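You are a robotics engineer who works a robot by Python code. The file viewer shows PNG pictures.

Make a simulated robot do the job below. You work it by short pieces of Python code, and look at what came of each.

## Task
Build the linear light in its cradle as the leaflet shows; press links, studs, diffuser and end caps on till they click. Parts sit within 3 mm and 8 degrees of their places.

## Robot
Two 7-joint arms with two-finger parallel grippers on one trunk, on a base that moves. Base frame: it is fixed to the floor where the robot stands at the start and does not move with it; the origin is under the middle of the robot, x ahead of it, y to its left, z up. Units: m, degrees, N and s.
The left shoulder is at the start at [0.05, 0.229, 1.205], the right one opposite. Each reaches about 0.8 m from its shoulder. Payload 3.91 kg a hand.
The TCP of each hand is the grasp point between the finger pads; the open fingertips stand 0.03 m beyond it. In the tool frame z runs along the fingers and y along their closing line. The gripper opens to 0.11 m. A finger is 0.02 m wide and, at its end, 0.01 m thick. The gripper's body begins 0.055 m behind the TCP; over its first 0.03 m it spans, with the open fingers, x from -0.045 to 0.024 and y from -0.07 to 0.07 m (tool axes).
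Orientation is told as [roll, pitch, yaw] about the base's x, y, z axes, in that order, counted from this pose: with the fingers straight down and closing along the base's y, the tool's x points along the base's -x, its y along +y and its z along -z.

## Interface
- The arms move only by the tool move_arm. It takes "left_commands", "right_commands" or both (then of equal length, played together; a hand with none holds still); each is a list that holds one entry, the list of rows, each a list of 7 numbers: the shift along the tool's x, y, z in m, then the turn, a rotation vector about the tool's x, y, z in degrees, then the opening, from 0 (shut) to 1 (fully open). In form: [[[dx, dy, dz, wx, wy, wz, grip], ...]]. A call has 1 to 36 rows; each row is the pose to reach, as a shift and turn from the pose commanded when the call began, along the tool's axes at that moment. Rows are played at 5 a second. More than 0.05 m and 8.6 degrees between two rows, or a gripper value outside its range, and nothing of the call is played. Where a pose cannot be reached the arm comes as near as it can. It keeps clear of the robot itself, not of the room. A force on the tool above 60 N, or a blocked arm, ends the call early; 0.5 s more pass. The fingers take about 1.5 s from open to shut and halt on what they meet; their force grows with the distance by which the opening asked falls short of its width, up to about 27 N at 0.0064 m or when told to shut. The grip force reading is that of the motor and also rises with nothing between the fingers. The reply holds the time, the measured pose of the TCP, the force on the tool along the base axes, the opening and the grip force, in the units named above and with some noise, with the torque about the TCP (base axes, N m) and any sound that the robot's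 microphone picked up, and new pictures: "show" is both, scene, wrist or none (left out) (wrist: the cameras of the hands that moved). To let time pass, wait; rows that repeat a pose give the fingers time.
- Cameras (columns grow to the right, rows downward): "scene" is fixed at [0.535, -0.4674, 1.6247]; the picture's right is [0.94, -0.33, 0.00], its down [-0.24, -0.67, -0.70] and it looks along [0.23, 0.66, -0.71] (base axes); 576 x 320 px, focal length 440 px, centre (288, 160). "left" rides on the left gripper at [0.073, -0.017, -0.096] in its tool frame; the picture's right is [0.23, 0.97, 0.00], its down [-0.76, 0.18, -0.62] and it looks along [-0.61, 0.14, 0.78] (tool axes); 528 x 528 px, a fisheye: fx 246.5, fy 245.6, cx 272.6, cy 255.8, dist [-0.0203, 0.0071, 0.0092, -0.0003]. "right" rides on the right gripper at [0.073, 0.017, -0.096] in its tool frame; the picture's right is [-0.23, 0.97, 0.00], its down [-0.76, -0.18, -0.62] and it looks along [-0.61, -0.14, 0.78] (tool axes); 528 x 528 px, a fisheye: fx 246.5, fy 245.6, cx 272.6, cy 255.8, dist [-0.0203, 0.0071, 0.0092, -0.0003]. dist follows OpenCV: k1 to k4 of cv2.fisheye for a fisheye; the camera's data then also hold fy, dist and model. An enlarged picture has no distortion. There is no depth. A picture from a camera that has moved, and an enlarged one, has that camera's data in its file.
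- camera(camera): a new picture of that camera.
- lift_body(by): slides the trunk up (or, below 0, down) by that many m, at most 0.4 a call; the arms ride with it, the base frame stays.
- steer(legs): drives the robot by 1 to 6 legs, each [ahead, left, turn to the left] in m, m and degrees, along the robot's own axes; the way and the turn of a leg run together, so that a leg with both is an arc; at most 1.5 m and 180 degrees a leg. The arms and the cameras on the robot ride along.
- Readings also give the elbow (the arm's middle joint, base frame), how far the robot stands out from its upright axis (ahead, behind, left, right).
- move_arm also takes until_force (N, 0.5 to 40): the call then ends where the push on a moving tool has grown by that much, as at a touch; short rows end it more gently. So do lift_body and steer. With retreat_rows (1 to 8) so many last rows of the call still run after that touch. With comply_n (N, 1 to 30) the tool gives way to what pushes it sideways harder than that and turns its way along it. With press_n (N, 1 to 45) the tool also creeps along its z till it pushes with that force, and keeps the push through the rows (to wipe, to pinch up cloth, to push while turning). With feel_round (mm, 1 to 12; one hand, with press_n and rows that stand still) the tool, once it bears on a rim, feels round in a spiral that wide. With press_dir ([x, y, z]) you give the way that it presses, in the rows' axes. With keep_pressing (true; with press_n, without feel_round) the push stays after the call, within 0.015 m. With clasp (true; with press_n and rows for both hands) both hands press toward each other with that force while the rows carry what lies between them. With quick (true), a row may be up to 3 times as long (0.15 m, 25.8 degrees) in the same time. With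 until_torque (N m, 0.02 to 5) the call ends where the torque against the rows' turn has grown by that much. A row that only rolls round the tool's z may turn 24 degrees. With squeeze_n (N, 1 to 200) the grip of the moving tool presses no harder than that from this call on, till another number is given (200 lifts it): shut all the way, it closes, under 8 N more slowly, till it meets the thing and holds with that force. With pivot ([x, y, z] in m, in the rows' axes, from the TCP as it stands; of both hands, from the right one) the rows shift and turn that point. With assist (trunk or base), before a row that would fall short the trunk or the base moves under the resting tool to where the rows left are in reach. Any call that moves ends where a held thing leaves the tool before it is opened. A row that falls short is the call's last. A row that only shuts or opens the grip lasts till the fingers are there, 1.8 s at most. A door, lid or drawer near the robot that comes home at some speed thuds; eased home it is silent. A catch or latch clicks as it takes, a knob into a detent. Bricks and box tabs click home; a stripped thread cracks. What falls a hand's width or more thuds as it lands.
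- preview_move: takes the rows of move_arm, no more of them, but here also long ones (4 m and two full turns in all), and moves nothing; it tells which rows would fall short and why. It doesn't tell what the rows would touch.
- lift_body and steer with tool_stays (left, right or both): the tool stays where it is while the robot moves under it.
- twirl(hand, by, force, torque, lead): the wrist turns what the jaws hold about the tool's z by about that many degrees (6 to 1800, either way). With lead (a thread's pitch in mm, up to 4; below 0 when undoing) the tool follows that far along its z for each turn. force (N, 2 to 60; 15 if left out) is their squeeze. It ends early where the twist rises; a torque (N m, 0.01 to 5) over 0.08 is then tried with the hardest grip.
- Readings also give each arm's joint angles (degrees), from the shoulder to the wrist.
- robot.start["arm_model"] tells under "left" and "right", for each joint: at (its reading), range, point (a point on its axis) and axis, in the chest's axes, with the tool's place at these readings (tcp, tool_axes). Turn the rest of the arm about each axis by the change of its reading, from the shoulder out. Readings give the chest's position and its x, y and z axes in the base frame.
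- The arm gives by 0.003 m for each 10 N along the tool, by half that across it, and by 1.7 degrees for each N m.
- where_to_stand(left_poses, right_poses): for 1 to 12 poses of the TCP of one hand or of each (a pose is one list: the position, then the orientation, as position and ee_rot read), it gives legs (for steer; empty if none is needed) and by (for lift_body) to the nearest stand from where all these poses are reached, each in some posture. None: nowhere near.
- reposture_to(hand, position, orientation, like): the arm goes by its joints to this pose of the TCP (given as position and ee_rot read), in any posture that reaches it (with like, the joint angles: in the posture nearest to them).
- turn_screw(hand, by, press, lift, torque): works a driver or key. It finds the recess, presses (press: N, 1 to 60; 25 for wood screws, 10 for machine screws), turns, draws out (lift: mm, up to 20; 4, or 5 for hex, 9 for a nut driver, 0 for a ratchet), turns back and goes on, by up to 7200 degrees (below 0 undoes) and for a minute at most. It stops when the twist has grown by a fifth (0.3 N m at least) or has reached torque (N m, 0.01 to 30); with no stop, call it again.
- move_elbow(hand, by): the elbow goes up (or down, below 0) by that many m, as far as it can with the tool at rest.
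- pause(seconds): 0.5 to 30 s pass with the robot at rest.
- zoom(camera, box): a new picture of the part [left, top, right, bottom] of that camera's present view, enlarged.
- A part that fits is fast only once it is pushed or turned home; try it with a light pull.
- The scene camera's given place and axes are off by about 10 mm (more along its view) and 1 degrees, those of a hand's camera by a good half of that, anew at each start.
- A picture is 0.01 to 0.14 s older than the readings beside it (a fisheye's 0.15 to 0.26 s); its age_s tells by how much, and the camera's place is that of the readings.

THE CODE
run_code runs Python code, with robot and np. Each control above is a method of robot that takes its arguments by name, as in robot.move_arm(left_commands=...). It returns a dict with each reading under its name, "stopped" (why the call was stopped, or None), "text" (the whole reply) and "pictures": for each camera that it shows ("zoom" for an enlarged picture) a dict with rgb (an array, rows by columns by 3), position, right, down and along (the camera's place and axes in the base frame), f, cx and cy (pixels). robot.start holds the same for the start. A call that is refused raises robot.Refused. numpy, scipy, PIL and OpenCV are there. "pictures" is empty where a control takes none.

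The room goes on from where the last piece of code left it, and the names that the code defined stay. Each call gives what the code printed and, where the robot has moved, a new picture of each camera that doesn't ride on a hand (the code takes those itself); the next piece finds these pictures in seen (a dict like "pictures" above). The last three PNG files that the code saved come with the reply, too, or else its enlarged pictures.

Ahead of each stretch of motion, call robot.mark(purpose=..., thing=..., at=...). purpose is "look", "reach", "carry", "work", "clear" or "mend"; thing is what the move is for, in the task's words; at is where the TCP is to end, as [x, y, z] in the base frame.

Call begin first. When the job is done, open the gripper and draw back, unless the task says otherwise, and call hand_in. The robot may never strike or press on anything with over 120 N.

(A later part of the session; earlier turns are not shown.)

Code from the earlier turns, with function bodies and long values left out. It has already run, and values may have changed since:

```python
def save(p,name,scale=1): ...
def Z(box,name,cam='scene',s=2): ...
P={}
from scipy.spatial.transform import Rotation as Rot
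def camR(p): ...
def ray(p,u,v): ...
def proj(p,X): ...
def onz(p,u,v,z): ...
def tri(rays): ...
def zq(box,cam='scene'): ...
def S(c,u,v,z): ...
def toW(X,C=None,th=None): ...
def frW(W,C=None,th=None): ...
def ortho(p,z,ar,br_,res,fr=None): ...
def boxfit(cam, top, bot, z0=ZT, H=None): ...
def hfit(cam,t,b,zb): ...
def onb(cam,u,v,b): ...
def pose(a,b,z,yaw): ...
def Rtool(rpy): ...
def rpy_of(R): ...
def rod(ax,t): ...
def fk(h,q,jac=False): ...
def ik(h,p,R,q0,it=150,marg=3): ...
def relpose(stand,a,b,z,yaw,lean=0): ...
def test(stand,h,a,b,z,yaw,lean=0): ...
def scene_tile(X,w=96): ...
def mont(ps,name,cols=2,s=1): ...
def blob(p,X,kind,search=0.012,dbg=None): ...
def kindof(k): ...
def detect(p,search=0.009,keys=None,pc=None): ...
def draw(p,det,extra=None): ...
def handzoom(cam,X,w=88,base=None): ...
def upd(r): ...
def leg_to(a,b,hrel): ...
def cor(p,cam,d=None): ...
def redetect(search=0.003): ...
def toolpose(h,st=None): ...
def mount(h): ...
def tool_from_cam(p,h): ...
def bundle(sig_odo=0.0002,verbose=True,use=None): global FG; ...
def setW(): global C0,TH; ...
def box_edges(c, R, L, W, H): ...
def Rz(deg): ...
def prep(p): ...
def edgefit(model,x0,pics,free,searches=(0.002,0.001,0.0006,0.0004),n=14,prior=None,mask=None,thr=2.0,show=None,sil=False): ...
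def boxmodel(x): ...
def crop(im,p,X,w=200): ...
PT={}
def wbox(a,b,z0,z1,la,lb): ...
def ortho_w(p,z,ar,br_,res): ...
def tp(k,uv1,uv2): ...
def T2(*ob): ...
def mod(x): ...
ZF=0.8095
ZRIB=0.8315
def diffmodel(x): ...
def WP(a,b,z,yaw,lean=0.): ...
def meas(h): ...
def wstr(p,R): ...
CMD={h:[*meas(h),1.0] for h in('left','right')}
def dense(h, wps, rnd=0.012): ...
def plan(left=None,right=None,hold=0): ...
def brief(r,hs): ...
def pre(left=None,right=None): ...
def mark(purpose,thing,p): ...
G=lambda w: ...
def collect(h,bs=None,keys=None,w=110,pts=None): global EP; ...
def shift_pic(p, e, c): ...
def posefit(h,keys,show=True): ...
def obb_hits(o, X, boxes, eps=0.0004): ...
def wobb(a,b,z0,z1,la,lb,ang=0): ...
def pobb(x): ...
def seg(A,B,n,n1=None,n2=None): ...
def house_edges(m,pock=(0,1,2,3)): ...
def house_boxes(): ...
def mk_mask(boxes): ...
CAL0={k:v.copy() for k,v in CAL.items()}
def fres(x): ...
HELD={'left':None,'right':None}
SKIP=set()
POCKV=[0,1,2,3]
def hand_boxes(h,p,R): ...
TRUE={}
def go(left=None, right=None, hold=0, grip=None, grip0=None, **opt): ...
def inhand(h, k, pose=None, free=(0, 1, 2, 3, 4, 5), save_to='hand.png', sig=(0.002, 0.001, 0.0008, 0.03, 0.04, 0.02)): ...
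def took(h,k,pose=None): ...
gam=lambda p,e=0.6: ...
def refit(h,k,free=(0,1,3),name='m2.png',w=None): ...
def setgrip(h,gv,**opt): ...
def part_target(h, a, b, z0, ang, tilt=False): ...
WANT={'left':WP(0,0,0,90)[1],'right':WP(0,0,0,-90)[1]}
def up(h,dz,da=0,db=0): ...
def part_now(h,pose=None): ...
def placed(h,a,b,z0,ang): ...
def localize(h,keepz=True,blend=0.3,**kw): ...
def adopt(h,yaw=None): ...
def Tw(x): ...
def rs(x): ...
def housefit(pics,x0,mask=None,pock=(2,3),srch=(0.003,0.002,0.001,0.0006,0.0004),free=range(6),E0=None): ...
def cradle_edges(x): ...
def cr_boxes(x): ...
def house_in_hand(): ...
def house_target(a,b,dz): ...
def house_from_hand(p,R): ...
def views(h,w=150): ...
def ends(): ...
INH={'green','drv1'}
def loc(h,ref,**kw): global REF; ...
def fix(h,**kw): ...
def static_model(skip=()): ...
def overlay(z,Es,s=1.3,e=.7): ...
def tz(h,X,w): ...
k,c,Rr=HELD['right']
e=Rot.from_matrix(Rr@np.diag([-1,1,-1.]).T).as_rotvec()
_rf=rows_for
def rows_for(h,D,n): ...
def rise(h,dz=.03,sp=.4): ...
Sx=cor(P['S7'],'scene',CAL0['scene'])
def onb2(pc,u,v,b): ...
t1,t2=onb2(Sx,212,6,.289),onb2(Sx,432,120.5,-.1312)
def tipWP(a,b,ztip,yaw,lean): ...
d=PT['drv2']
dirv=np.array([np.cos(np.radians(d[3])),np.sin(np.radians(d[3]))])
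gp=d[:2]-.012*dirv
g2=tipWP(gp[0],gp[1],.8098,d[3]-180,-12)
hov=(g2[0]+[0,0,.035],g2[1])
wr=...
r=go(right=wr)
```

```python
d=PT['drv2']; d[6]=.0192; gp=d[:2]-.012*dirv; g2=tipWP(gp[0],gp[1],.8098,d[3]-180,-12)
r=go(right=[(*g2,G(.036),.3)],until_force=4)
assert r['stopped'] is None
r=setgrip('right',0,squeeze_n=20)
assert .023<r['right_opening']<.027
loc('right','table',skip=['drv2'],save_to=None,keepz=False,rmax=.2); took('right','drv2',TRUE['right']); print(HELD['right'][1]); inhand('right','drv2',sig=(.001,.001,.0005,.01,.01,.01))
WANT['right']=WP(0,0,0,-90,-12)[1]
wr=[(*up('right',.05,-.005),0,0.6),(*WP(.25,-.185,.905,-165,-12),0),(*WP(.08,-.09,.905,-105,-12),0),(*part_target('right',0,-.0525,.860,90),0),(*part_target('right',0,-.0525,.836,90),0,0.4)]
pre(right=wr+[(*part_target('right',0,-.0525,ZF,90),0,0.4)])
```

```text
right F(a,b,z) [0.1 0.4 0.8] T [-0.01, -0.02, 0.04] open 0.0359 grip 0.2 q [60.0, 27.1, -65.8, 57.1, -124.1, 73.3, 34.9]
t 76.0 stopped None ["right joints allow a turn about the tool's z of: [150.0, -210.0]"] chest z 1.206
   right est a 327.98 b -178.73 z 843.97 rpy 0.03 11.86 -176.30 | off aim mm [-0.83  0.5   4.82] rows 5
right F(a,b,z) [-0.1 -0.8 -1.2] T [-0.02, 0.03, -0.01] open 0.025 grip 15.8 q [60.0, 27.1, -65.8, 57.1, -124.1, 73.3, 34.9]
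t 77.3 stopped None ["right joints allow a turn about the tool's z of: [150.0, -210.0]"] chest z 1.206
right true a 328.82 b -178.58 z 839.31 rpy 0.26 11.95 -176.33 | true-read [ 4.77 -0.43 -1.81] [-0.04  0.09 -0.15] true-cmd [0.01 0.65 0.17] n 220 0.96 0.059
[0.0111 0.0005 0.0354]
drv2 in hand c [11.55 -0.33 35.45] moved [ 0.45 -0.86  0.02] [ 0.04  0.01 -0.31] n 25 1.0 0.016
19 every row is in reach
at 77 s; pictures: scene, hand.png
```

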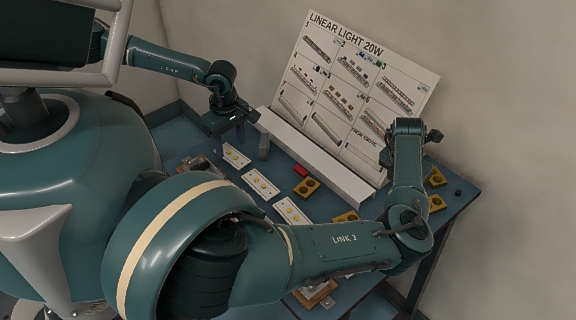

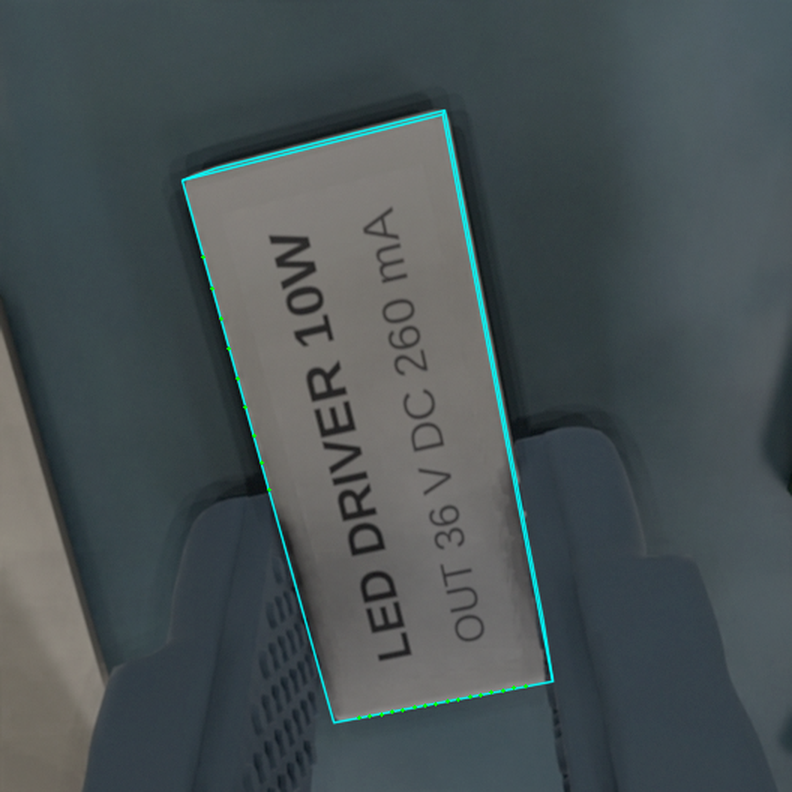

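```python
mark('carry','second LED driver',part_target('right',0,-.0525,ZF,90)[0])
r=go(right=wr)
inhand('right','drv2',sig=(.001,.001,.0005,.01,.01,.01)); loc('right','house',save_to='m1.png'); part_now('right')
```

```text
right F(a,b,z) [-1.  -0.4  0.3] T [0.0, 0.01, -0.01] open 0.025 grip 16.3 q [51.4, 39.6, -79.8, 126.0, -123.4, 82.4, 3.7]
t 81.2 stopped None ["right joints allow a turn about the tool's z of: [200.0, -210.0]"] chest z 1.206
   right est a 1.49 b -69.83 z 877.02 rpy -0.07 12.16 -90.10 | off aim mm [ 1.17  1.35 -0.85] rows 18
drv2 in hand c [10.89 -0.31 35.42] moved [-0.66  0.03 -0.02] [-0.01 -0.    0.01] n 25 1.0 0.017
right true a -1.10 b -71.93 z 881.28 rpy 0.10 12.13 -90.03 | true-read [ 2.17 -2.53  2.45] [-0.07 -0.07 -0.12] true-cmd [-1.42 -0.75  3.41] n 109 0.96 0.034
   drv2 bottom centre [ -1.36 -53.81 839.33] roll,pitch,yaw [ 0.13 -0.2  90.09]
at 81 s; pictures: scene, hand.png, m1.png
```

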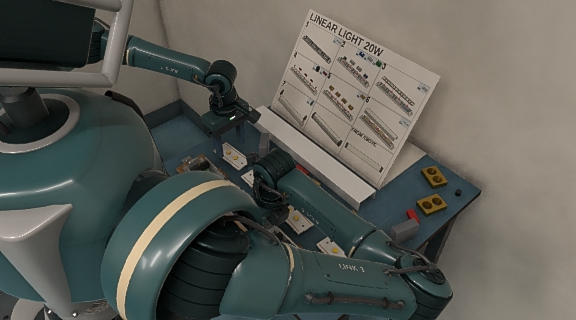

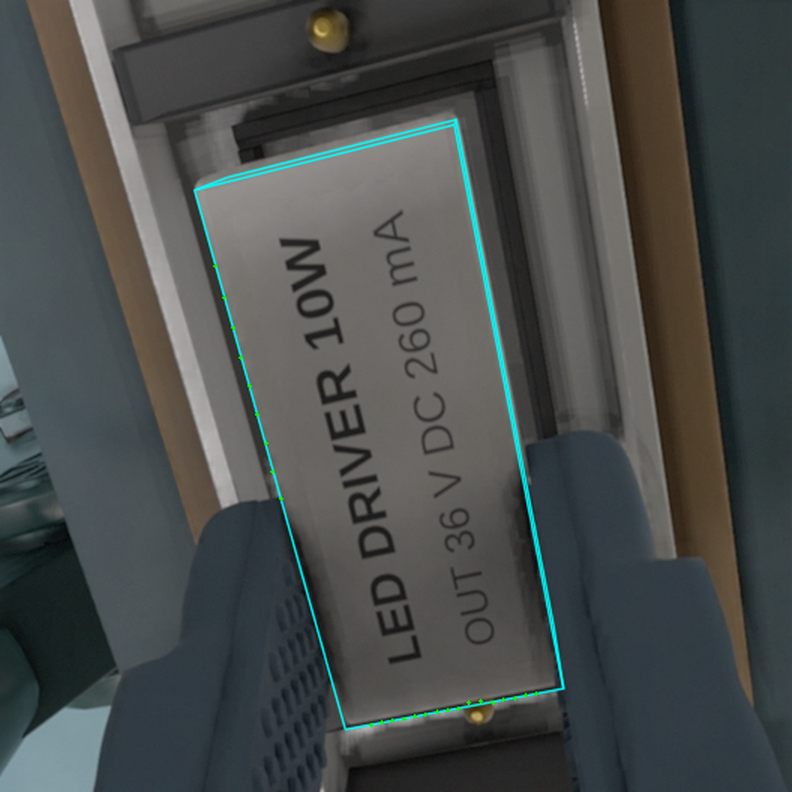

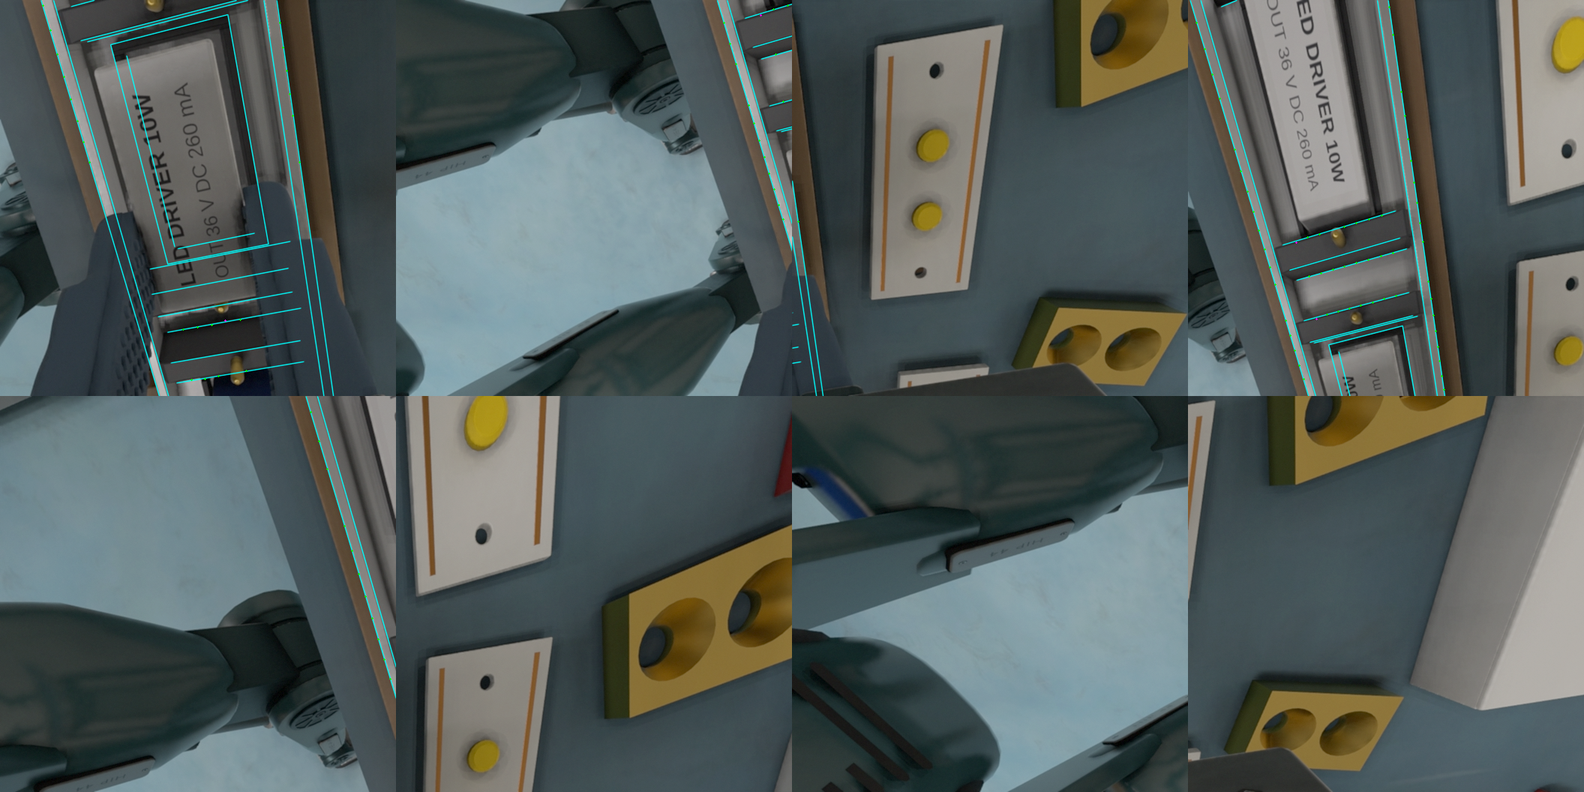

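```python
k,c,Rr=HELD['right']; HELD['right']=(k,np.array([.01135,-.00015,.03543]),Rr)
wr=[(*part_target('right',0,-.0525,.828,90),0,0.3),(*part_target('right',0,-.0525,ZF+.0012,90),0,0.25)]
r=go(right=wr,until_force=5)
loc('right','house',save_to='m1.png',setcmd=False,guess=wr[-1][:2]); w,e=part_now('right')
if r['stopped'] is None and abs(r['right_wrist_force'][2])<2.5 and abs(w[0])<.0012:
    mark('clear','second LED driver',up('right',.03)[0])
    r=setgrip('right',G(.0295))
    p,R=meas('right'); mont([gam(handzoom('right',p+R@np.array([0.008,0,.03]),150,cor(P['right'],'right')))],'m2.png',1,1.6)
```

```text
right F(a,b,z) [ 0.1 -0.4 -1.3] T [-0.01, 0.0, -0.01] open 0.025 grip 16.5 q [49.1, 39.3, -81.6, 123.1, -126.5, 79.5, 2.4]
t 82.8 stopped None ["right joints allow a turn about the tool's z of: [210.0, -210.0]"] chest z 1.206
   right est a -0.31 b -73.42 z 856.19 rpy 0.20 11.97 -90.14 | off aim mm [-0.45 -2.44  3.6 ] rows 5
right true a -0.04 b -71.28 z 854.34 rpy 0.34 11.93 -90.04 | true-read [ 2.45 -0.39  0.6 ] [-0.11 -0.21 -0.04] true-cmd [-0.18 -0.3   1.75] n 101 0.95 0.033
   drv2 bottom centre [  0.05 -52.85 812.43] roll,pitch,yaw [-0.11  0.   90.03]
right F(a,b,z) [ 0.4 -0.3  0. ] T [-0.02, 0.03, -0.01] open 0.0292 grip 0.0 q [49.1, 39.2, -81.6, 123.1, -126.6, 79.5, 2.3]
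t 83.3 stopped None ["right joints allow a turn about the tool's z of: [210.0, -210.0]"] chest z 1.206
at 83 s; pictures: scene, m1.png, m2.png
```

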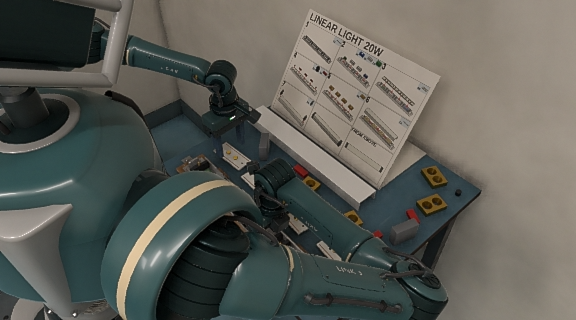

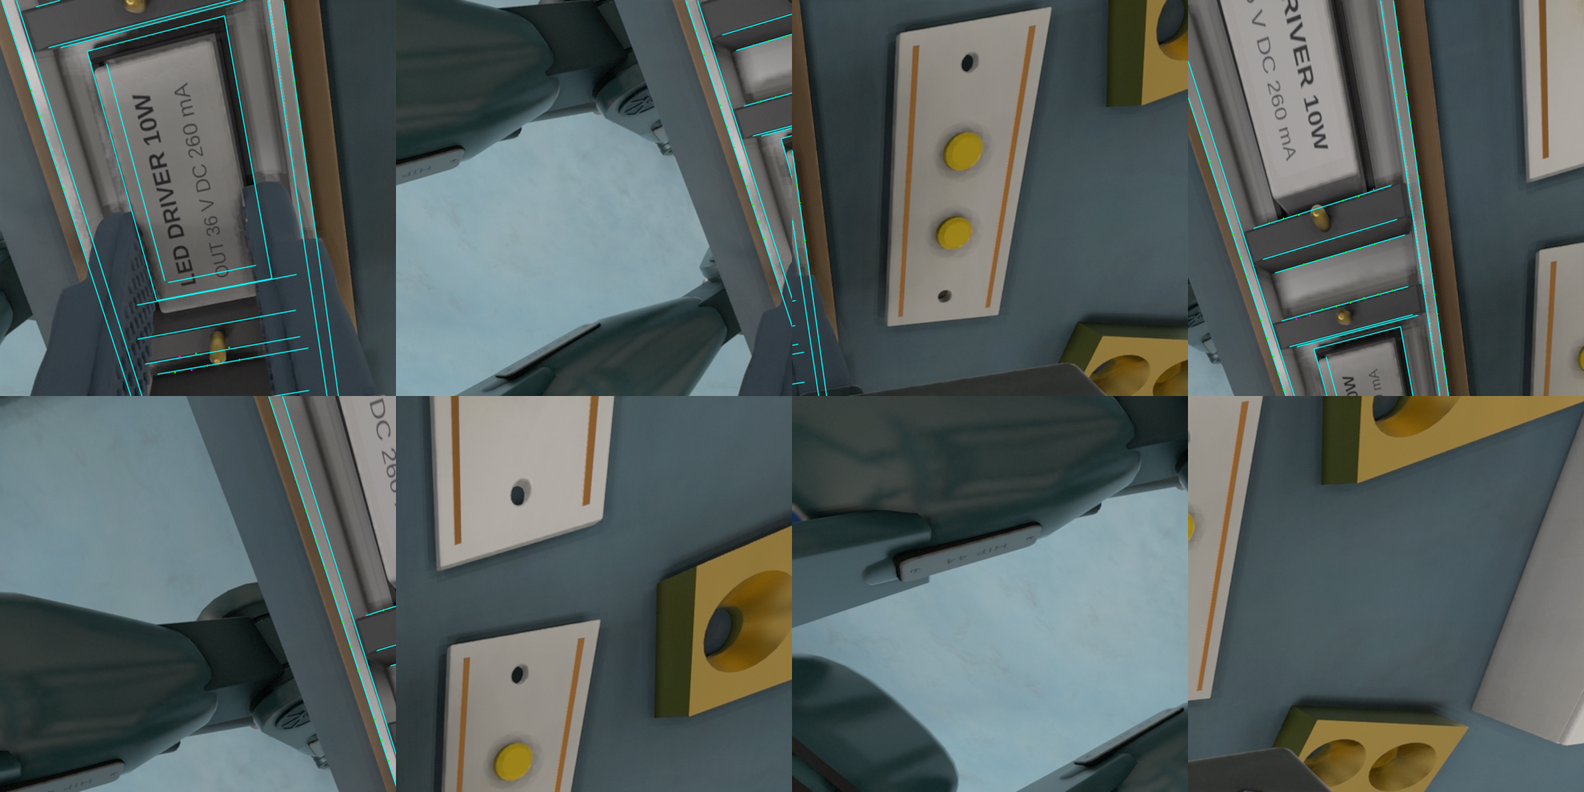

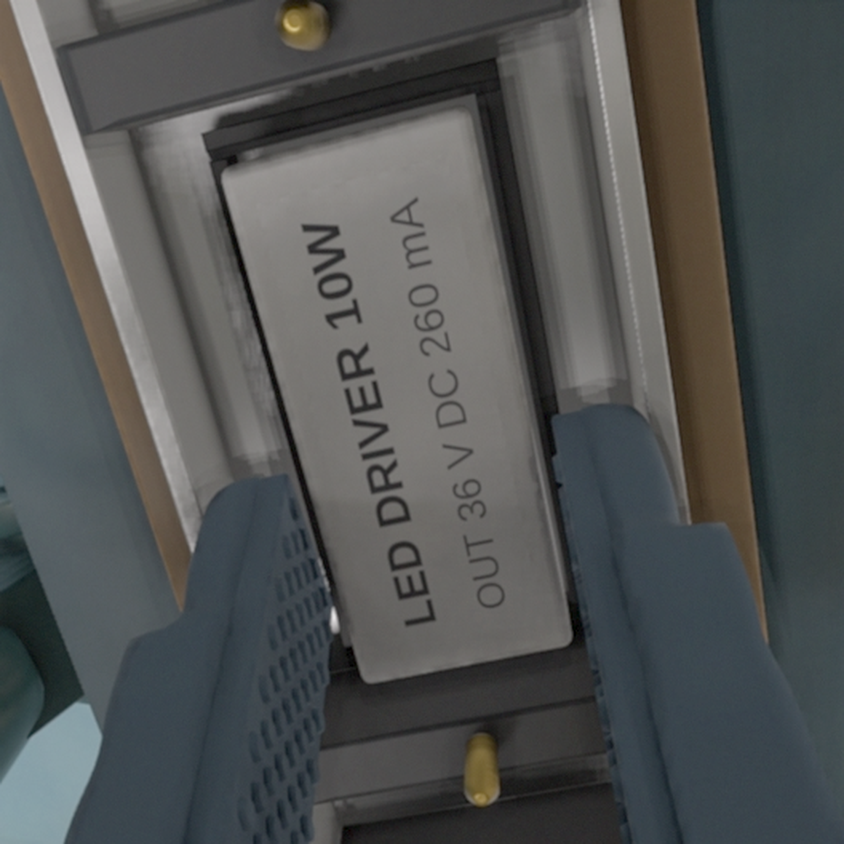

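```python
placed('right',0,-.0525,ZF,90); SKIP.add('drv2'); INH.add('drv2'); POCKV.remove(2); WANT['right']=WP(0,0,0,-90)[1]
r=rise('right',.03)
loc('right','house',save_to=None)
PT['drv1'][6]=.0192
mont([overlay(tz('right',frW([0,-.0525,.82]),120),boxmodel(PT['drv2'])),overlay(tz('right',frW([0,.0525,.825]),110),boxmodel(PT['drv1']))],'m1.png',2)
```

```text
right F(a,b,z) [-0.6 -1.1  0.2] T [-0.07, 0.0, 0.01] open 0.0292 grip 0.0 q [51.7, 39.5, -79.3, 126.3, -122.9, 83.1, 3.9]
t 84.5 stopped None ["right joints allow a turn about the tool's z of: [200.0, -210.0]"] chest z 1.206
   right est a 0.10 b -71.06 z 885.22 rpy 0.33 11.96 -89.96 | off aim mm [-0.04 -0.08  2.62] rows 4
right true a -0.30 b -71.48 z 881.23 rpy 0.22 12.05 -90.14 | true-read [ 2.05 -0.81 -3.39] [-0.03 -0.1  -0.21] true-cmd [-0.44 -0.5  -1.37] n 118 0.96 0.033
at 85 s; pictures: scene, m1.png
```

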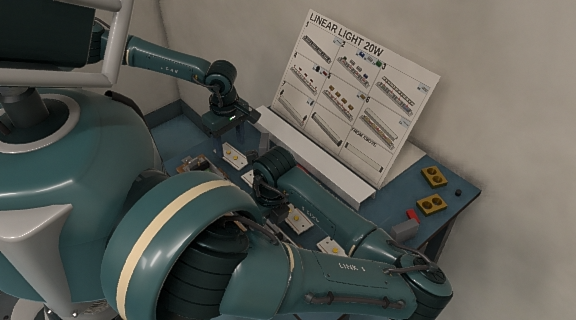

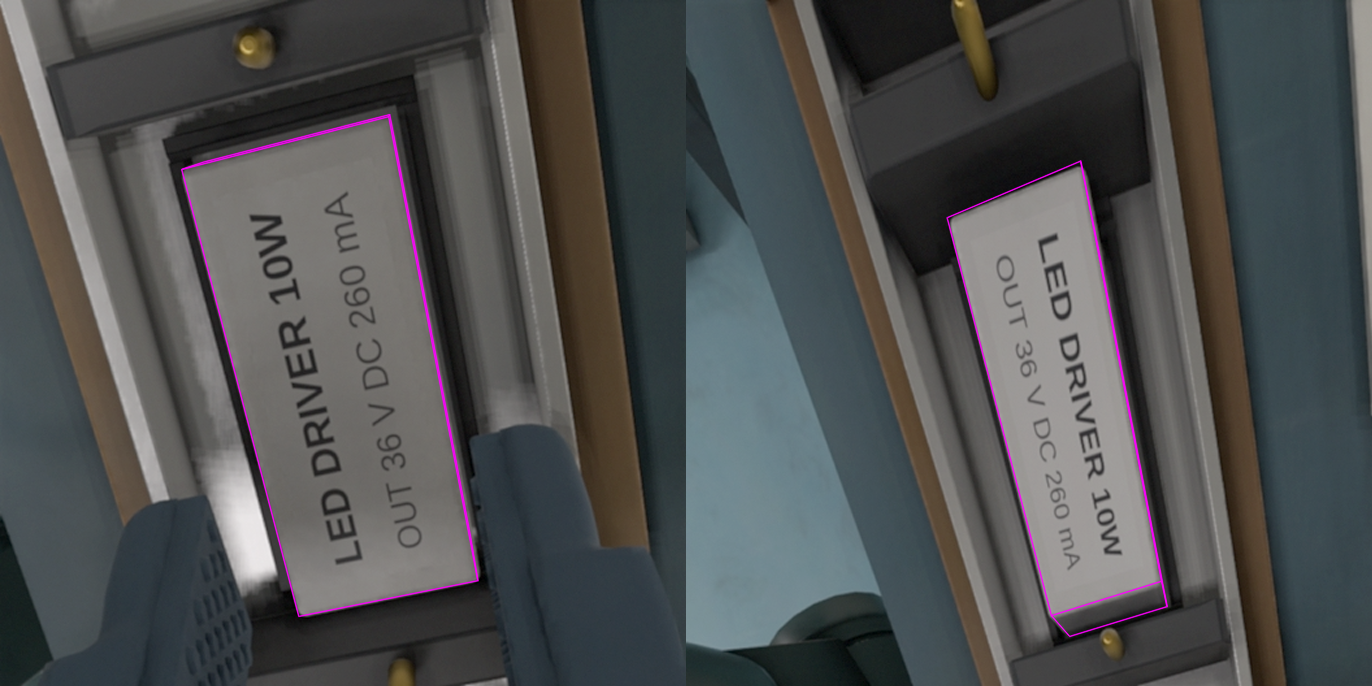

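```python
b1,b4=PT['board1'],PT['board4']; ZB=.8332
wr=[(*up('right',.012),G(.0295),.5),(*WP(b4[0],b4[1],.888,b4[3]-180),G(.058)),(*WP(b4[0],b4[1],.862,b4[3]-180),G(.058),.5)]
mark('reach','LED boards',WP(b4[0],b4[1],ZB,b4[3]-180)[0])
r=go(right=wr)
loc('right','table',skip=['board4'],save_to='m1.png',rmax=.2); refit('right','board4',name='m2.png')
loc('left','table',skip=['board1'],save_to=None,rmax=.22,keepz=False); refit('left','board1',name=None)
```

```text
right F(a,b,z) [-0.4 -0.1  1.2] T [0.0, 0.01, 0.01] open 0.0575 grip 0.0 q [53.9, 55.4, -76.8, 115.4, -115.4, 83.0, -15.4]
t 86.6 stopped None ["right joints allow a turn about the tool's z of: [210.0, -160.0]"] chest z 1.206
   right est a 89.14 b -205.86 z 859.79 rpy 0.14 0.30 -94.46 | off aim mm [-0.59  0.46 -2.21] rows 8
right true a 91.19 b -206.20 z 862.61 rpy 0.10 0.26 -94.17 | true-read [ 4.1  -1.15 -0.57] [-0.06 -0.06  0.08] true-cmd [1.46 0.12 0.61] n 252 0.98 0.078
board4 [  89.77 -206.41  805.6    85.67] change [ 0.03 -0.09  0.    0.02] 56 1.0 0.062
left true a 92.45 b 191.90 z 864.72 rpy 0.36 0.13 94.44 | true-read [ 2.37 -0.24 -2.28] [-0.21 -0.01  0.09] true-cmd [-0.02 -0.29 -1.28] n 168 1.0 0.058
board1 [ 93.17 191.42 805.6   94.61] change [-0.   -0.01  0.   -0.01] 56 1.0 0.028
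at 87 s; pictures: scene, m1.png, m2.png
```

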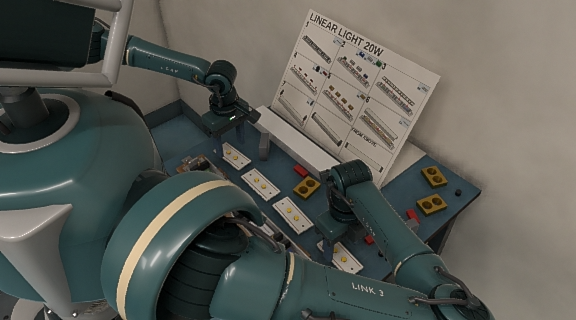

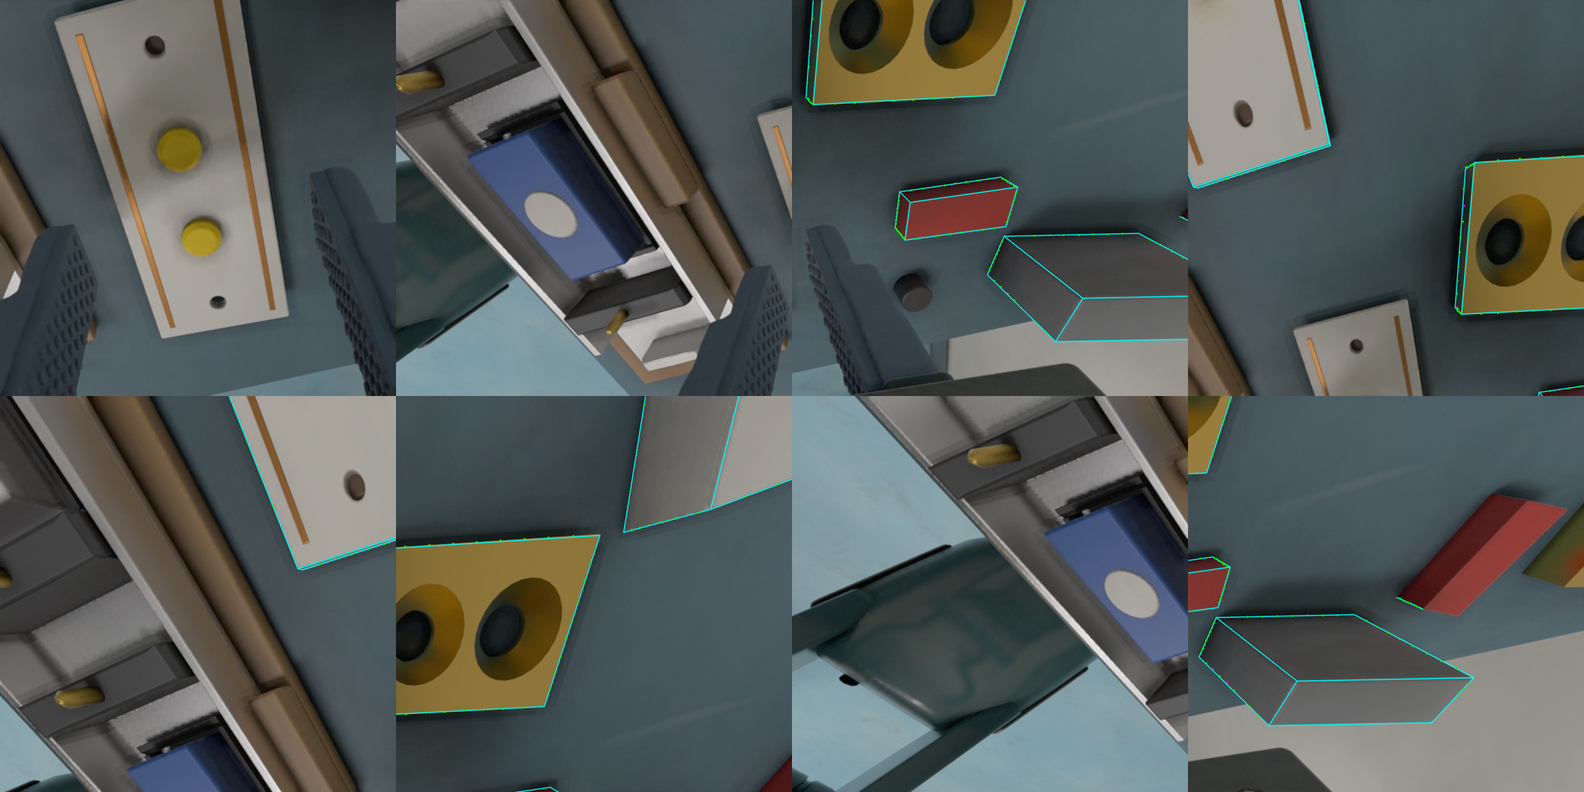

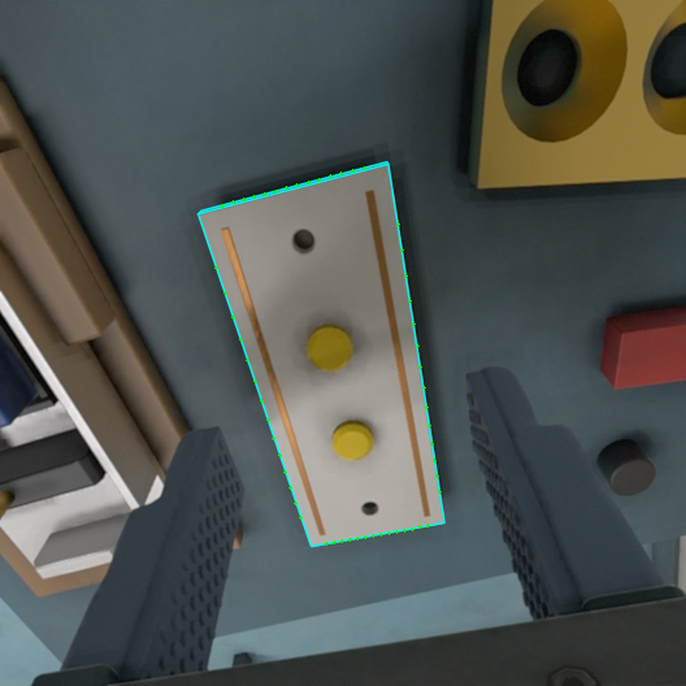

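```python
def setgrips(gs,**opt):
    r=upd(robot.move_arm(**{h+'_commands':[[[0,0,0,0,0,0,float(gv)]]] for h,gv in gs.items()},**opt))
    for h,gv in gs.items(): CMD[h][2]=gv
    brief(r,gs); return r
def board_inhand(h,name='hand.png'):
    p,R=meas(h); k,c,Rr=HELD[h]; dims=PT[k][4:7]; base=cor(P[h],h)
    pts=[(np.array([s*.04,0,dims[2]/2]),'hole') for s in(-1,1)]+[(np.array([s*.014,0,dims[2]/2+.0016]),'led') for s in(-1,1)]
    pics=[cor(handzoom(h,p+R@(c+Rr@np.array([s*.03,0,0])),130,base),h) for s in(-1,1)]
    ob=[]
    for pc in pics:
        for X,kind in pts:
            uv=blob(pc,p+R@(c+Rr@X),kind,.004)
            if uv: ob.append((pc,X,np.array(uv),1. if kind=='hole' else .6))
    HB=[(b[0],b[1],b[2]) for b in hand_boxes(h,p,R)[:3]]
    def pose_(x): return c+x[:3],Rot.from_rotvec(x[3:]).as_matrix()@Rr
    def mod(x):
        cc,RR=pose_(x); return [e for A,B,n1,n2 in box_edges(p+R@cc,R@RR,*dims) for e in seg(A,B,2,n1,n2)]
    def pri(x):
        cc,RR=pose_(x); return np.r_[np.concatenate([(proj(pc,p+R@(cc+RR@X))[0]-uv)*w*1.5 for pc,X,uv,w in ob]+[np.zeros(0)]),x/[.002,.002,.001,.02,.02,.02]]
    x,inf=edgefit(mod,np.zeros(6),pics,range(6),searches=(0.0015,0.001,0.0006,0.0004),n=8,mask=mk_mask(HB),thr=2.5,prior=pri,sil=True)
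    cc,RR=pose_(x); HELD[h]=(k,cc,RR)
    print(k,'in hand c',(cc*1e3).round(2),'moved',(x[:3]*1e3).round(2),np.degrees(x[3:]).round(2),'n',inf['n'],round(inf['inl'],2),round(inf['med'],3),'pts',len(ob),abs(pri(x)[:-6]).max().round(2) if ob else None)
    if name: mont(inf['ims'],name,2,1)
b1,b4=PT['board1'],PT['board4']
r=go(left=[(*WP(b1[0],b1[1],ZB,b1[3]),G(.058),.35)],right=[(*WP(b4[0],b4[1],ZB,b4[3]-180),G(.058),.35)])
assert max(abs(r['left_wrist_force'][2]),abs(r['right_wrist_force'][2]))<3
r=setgrips({'left':0,'right':0},squeeze_n=15)
for h,k in(('left','board1'),('right','board4')):
    loc(h,'table',skip=[k],save_to=None,rmax=.22,keepz=False); took(h,k,TRUE[h]); board_inhand(h,h+'.png')
```

```text
left F(a,b,z) [ 0.3 -0.2 -0.3] T [0.03, 0.0, -0.01] open 0.0584 grip 0.1 q [72.0, 36.5, -98.2, 92.5, -105.9, 72.0, -36.8]
right F(a,b,z) [ 0.1 -0.6  0.8] T [-0.05, 0.0, -0.02] open 0.0575 grip 0.0 q [52.9, 54.6, -80.4, 112.9, -117.8, 78.9, -15.3]
t 87.8 stopped None ["left joints allow a turn about the tool's z of: [130.0, -240.0]", "right joints allow a turn about the tool's z of: [220.0, -160.0]"] chest z 1.2036
   left est a 94.87 b 191.81 z 831.42 rpy 0.02 0.45 94.95 | off aim mm [ 1.7   0.39 -1.78] rows 5
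   right est a 89.02 b -206.51 z 833.75 rpy 0.06 0.25 -94.08 | off aim mm [-0.75 -0.11  0.55] rows 5
left F(a,b,z) [ 0.3 -0.3 -0.9] T [-0.02, -0.01, -0.02] open 0.0435 grip 15.7 q [71.9, 36.5, -98.2, 92.5, -105.9, 72.0, -36.8]
right F(a,b,z) [-0.1 -0.2  1.1] T [0.0, -0.01, 0.01] open 0.043 grip 15.6 q [53.0, 54.3, -80.4, 112.6, -117.6, 79.4, -15.4]
t 89.3 stopped None ["left joints allow a turn about the tool's z of: [130.0, -240.0]", "right joints allow a turn about the tool's z of: [220.0, -160.0]"] chest z 1.2037
left true a 93.98 b 191.81 z 832.54 rpy -0.05 0.48 94.86 | true-read [ 1.86 -0.53 -0.97] [-0.25 -0.05  0.  ] true-cmd [ 0.81  0.39 -0.66] n 144 1.0 0.074
board1 in hand c [-0.01  0.04 25.51] moved [-0.12 -0.82  0.27] [ 0.06  0.22 -0.38] n 50 1.0 0.014 pts 4 2.38
right true a 88.94 b -206.11 z 832.85 rpy -0.14 -0.07 -94.15 | true-read [ 4.64 -1.62 -1.15] [-0.13 -0.09 -0.05] true-cmd [-0.83  0.3  -0.35] n 274 0.97 0.079
board4 in hand c [-0.62 -0.05 25.54] moved [-0.42 -0.96 -0.01] [ 0.14  0.05 -0.18] n 51 1.0 0.011 pts 5 2.1
at 89 s; pictures: scene, left.png, right.png
```

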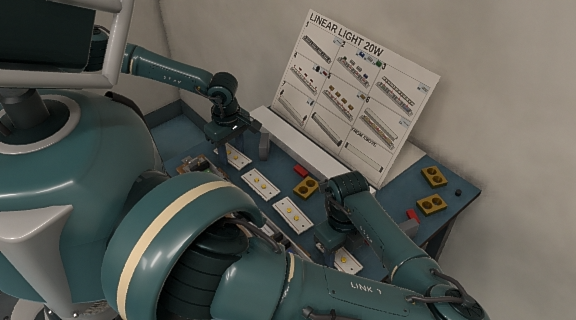

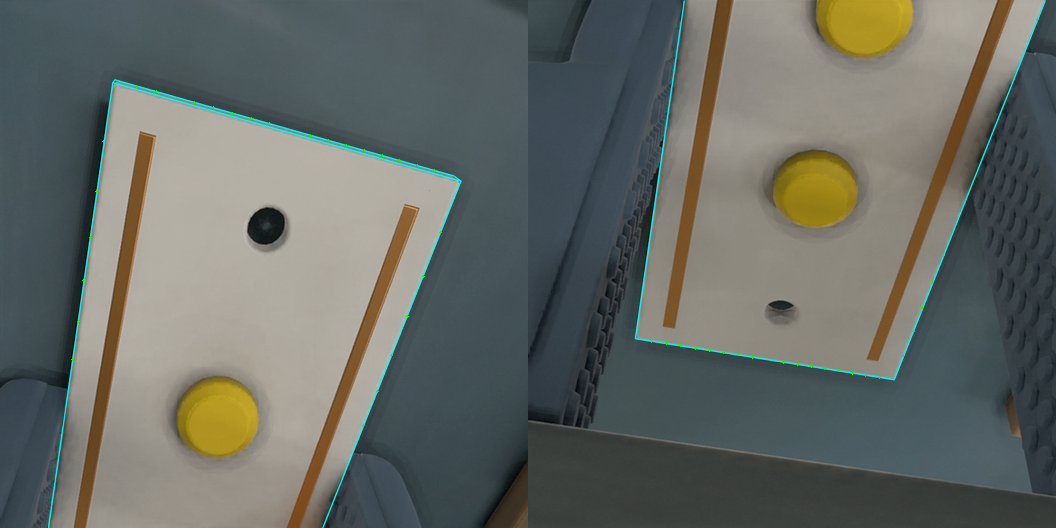

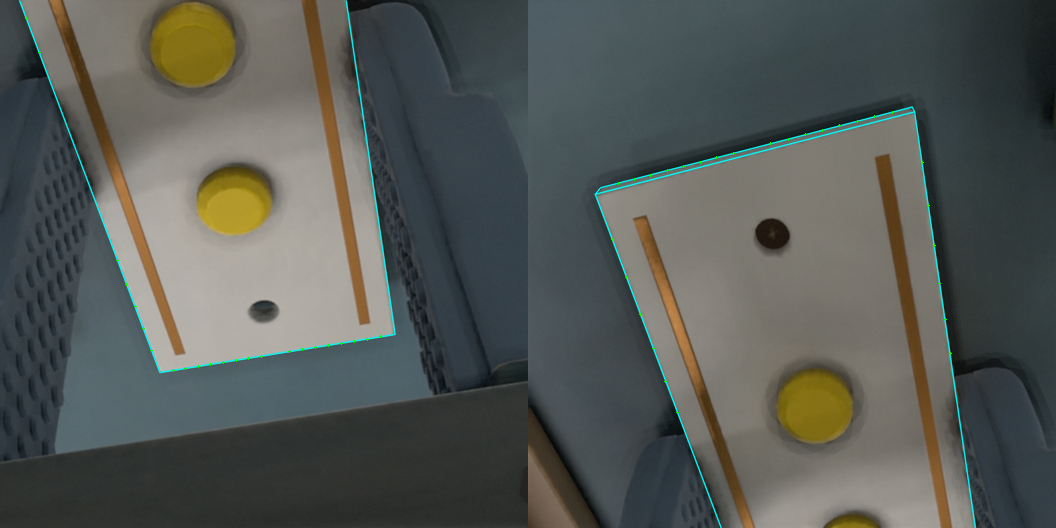

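```python
def carry_wps(h,b,zh,zc=.860,ang=90):
    return [(*up(h,.035),0,0.7),(*part_target(h,.03,b+(toW(CMD[h][0])[1]-b)*.3,zc,ang),0),(*part_target(h,0,b,zc,ang),0,.7),(*part_target(h,0,b,zh,ang),0,0.25)]
mark('carry','LED boards',part_target('left',0,.1575,ZRIB,90)[0])
r=go(left=carry_wps('left',.1575,.848),right=carry_wps('right',-.1575,.848),hold=1)
for h in('left','right'):
    board_inhand(h,None); loc(h,'house',save_to=h+'.png'); part_now(h)
```

```text
left F(a,b,z) [-0.5 -0.2 -1. ] T [-0.02, 0.05, 0.03] open 0.0432 grip 16.2 q [75.1, 43.6, -100.4, 118.4, -109.9, 77.4, -23.2]
right F(a,b,z) [-0.1 -0.3 -0.8] T [-0.01, 0.02, 0.04] open 0.043 grip 16.2 q [53.2, 49.8, -81.6, 130.8, -120.9, 89.9, 0.9]
t 91.6 stopped None ["left joints allow a turn about the tool's z of: [150.0, -200.0]", "right joints allow a turn about the tool's z of: [190.0, -180.0]"] chest z 1.2028
   left est a 0.50 b 158.25 z 876.57 rpy -0.18 0.19 89.95 | off aim mm [0.46 0.77 1.36] rows 9
   right est a 2.19 b -157.50 z 874.38 rpy 0.32 0.11 -90.31 | off aim mm [ 2.14 -0.63 -0.86] rows 9
board1 in hand c [-0.41  0.11 25.66] moved [-0.4   0.07  0.15] [-0.14  0.2  -0.15] n 50 1.0 0.018 pts 4 6.53
left true a -0.40 b 156.86 z 875.45 rpy -0.06 0.28 90.06 | true-read [ 0.96 -1.92 -2.08] [-0.34  0.07  0.11] true-cmd [-0.44 -0.62  0.25] n 59 0.95 0.02
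   board1 bottom centre [ -0.48 157.14 848.1 ] roll,pitch,yaw [ 0.07  0.22 90.34]
board4 in hand c [-0.63 -0.04 25.48] moved [-0.    0.01 -0.06] [-0.01  0.03 -0.02] n 51 1.0 0.012 pts 4 1.63
right true a 0.02 b -156.70 z 874.78 rpy 0.22 0.08 -90.34 | true-read [ 2.48 -0.81 -0.75] [-0.16  0.01 -0.08] true-cmd [-0.03  0.18 -0.46] n 55 1.0 0.021
   board4 bottom centre [   0.09 -157.28  847.6 ] roll,pitch,yaw [-0.23 -0.23 89.67]
at 92 s; pictures: scene, left.png, right.png
```

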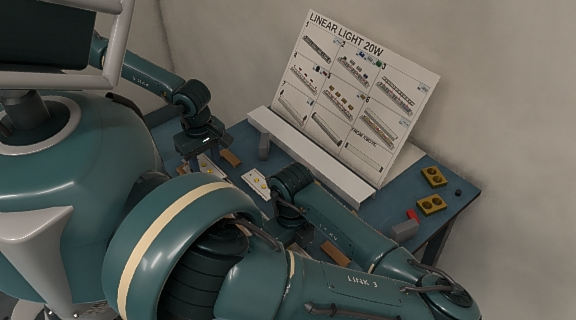

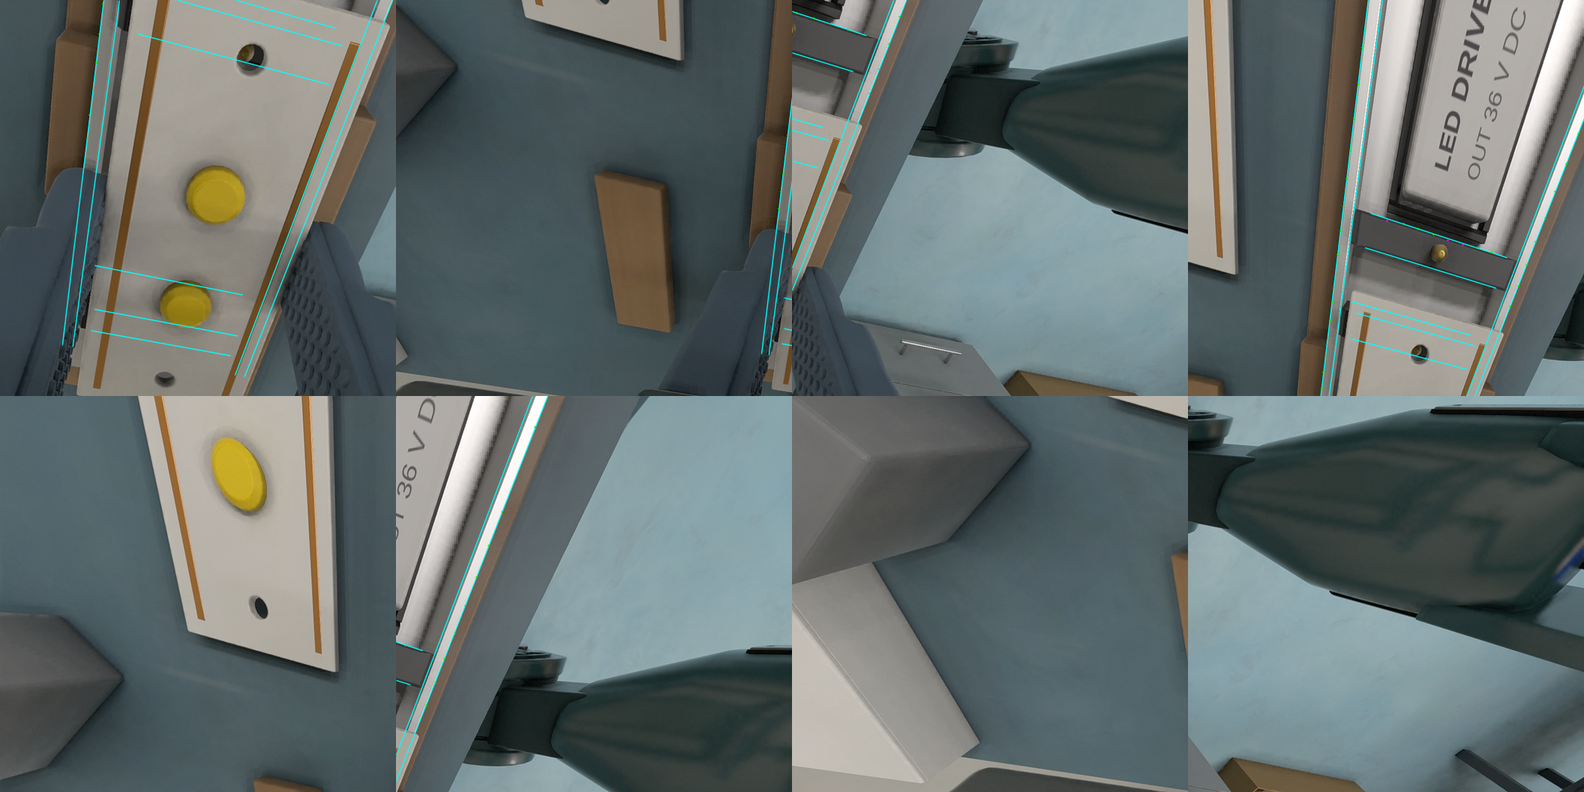

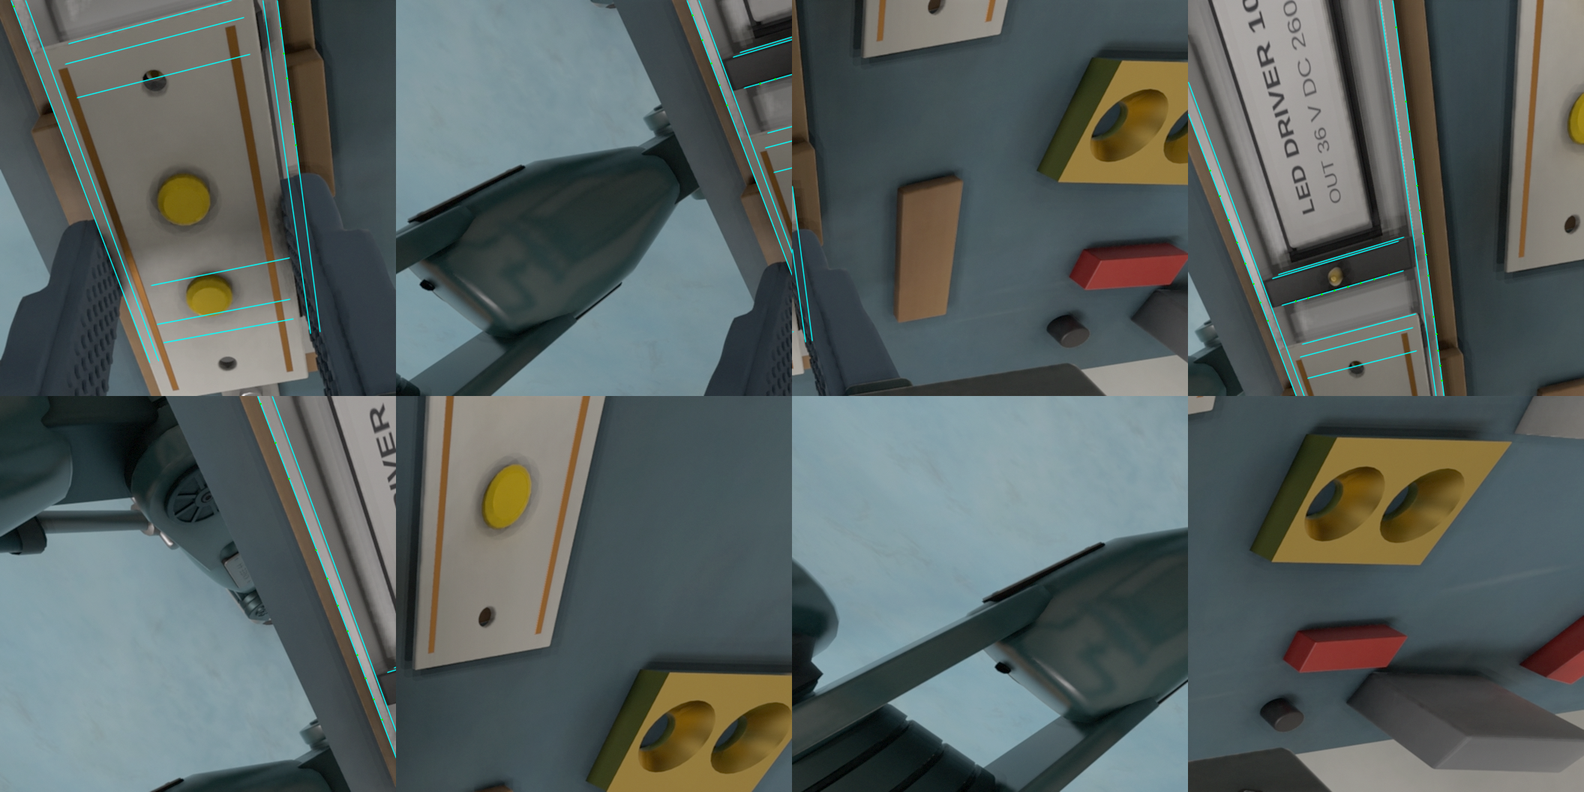

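```python
_blob=blob
def board_inhand2(h,name=None):
    global blob
    blob=lambda pc,X,kind,s=.004,dbg=None: None if kind=='hole' else _blob(pc,X,kind,s)
    try: board_inhand(h,name)
    finally: blob=_blob
def lower_board(h,b):
    board_inhand2(h); part_now(h)
    w=[(*part_target(h,0,b,.846,90),0,0.1),(*part_target(h,0,b,ZRIB-.001,90),0,0.12)]
    r=go(**{h:w},until_force=5)
    loc(h,'house',save_to=None,setcmd=False,guess=part_target(h,0,b,ZRIB,90) if r['stopped'] is None else None); board_inhand2(h,h+'.png'); w,e=part_now(h)
    return r,w
r,w=lower_board('left',.1575)
assert w[2]<ZRIB+.0015
r,w=lower_board('right',-.1575)
```

```text
board1 in hand c [-0.43  0.08 25.72] moved [-0.02 -0.04  0.07] [0.01 0.02 0.05] n 50 1.0 0.013 pts 2 2.95
   board1 bottom centre [ -0.45 157.16 848.03] roll,pitch,yaw [ 0.06  0.24 90.29]
left F(a,b,z) [-1.3 -0.2  2.5] T [-0.02, 0.04, -0.01] open 0.0432 grip 15.4 q [73.3, 42.9, -101.3, 116.6, -111.8, 75.8, -24.0]
t 93.0 stopped None ["left joints allow a turn about the tool's z of: [150.0, -220.0]"] chest z 1.2029
   left est a 0.58 b 155.31 z 857.19 rpy -0.10 0.48 89.53 | off aim mm [ 0.5  -1.76 -0.73] rows 6
left true a 0.30 b 157.27 z 859.33 rpy -0.16 0.24 89.59 | true-read [0.68 0.04 0.06] [-0.1   0.01  0.17] true-cmd [0.22 0.2  1.4 ] n 71 1.0 0.013
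board1 in hand c [-0.43  0.08 25.72] moved [-0.    0.01 -0.  ] [-0.    0.02  0.  ] n 50 1.0 0.012 pts 2 2.99
   board1 bottom centre [  0.29 157.58 831.9 ] roll,pitch,yaw [-0.04  0.22 89.83]
board4 in hand c [-0.55 -0.03 25.21] moved [ 0.07  0.01 -0.26] [-0.05  0.22 -0.04] n 51 1.0 0.009 pts 2 1.69
   board4 bottom centre [   0.09 -157.2   847.86] roll,pitch,yaw [-0.29 -0.45 89.71]
right F(a,b,z) [ 0.3 -1.7  3.4] T [-0.15, 0.06, -0.01] open 0.043 grip 15.5 q [51.6, 49.3, -82.9, 129.1, -123.3, 88.2, -0.1]
t 94.4 stopped None ["right joints allow a turn about the tool's z of: [200.0, -180.0]"] chest z 1.2029
   right est a 0.37 b -156.42 z 859.61 rpy 0.15 -0.09 -89.84 | off aim mm [0.34 0.54 2.2 ] rows 6
right true a -0.48 b -156.43 z 860.49 rpy 0.17 0.08 -89.84 | true-read [ 1.62 -0.82  0.13] [ 0.01 -0.   -0.08] true-cmd [-0.51  0.53  3.08] n 73 1.0 0.022
board4 in hand c [-0.62 -0.03 25.48] moved [-0.07  0.    0.26] [ 0.03 -0.19  0.06] n 50 1.0 0.014 pts 2 1.03
   board4 bottom centre [  -0.43 -157.01  833.32] roll,pitch,yaw [-0.2  -0.26 90.16]
at 94 s; pictures: scene, left.png, right.png
```

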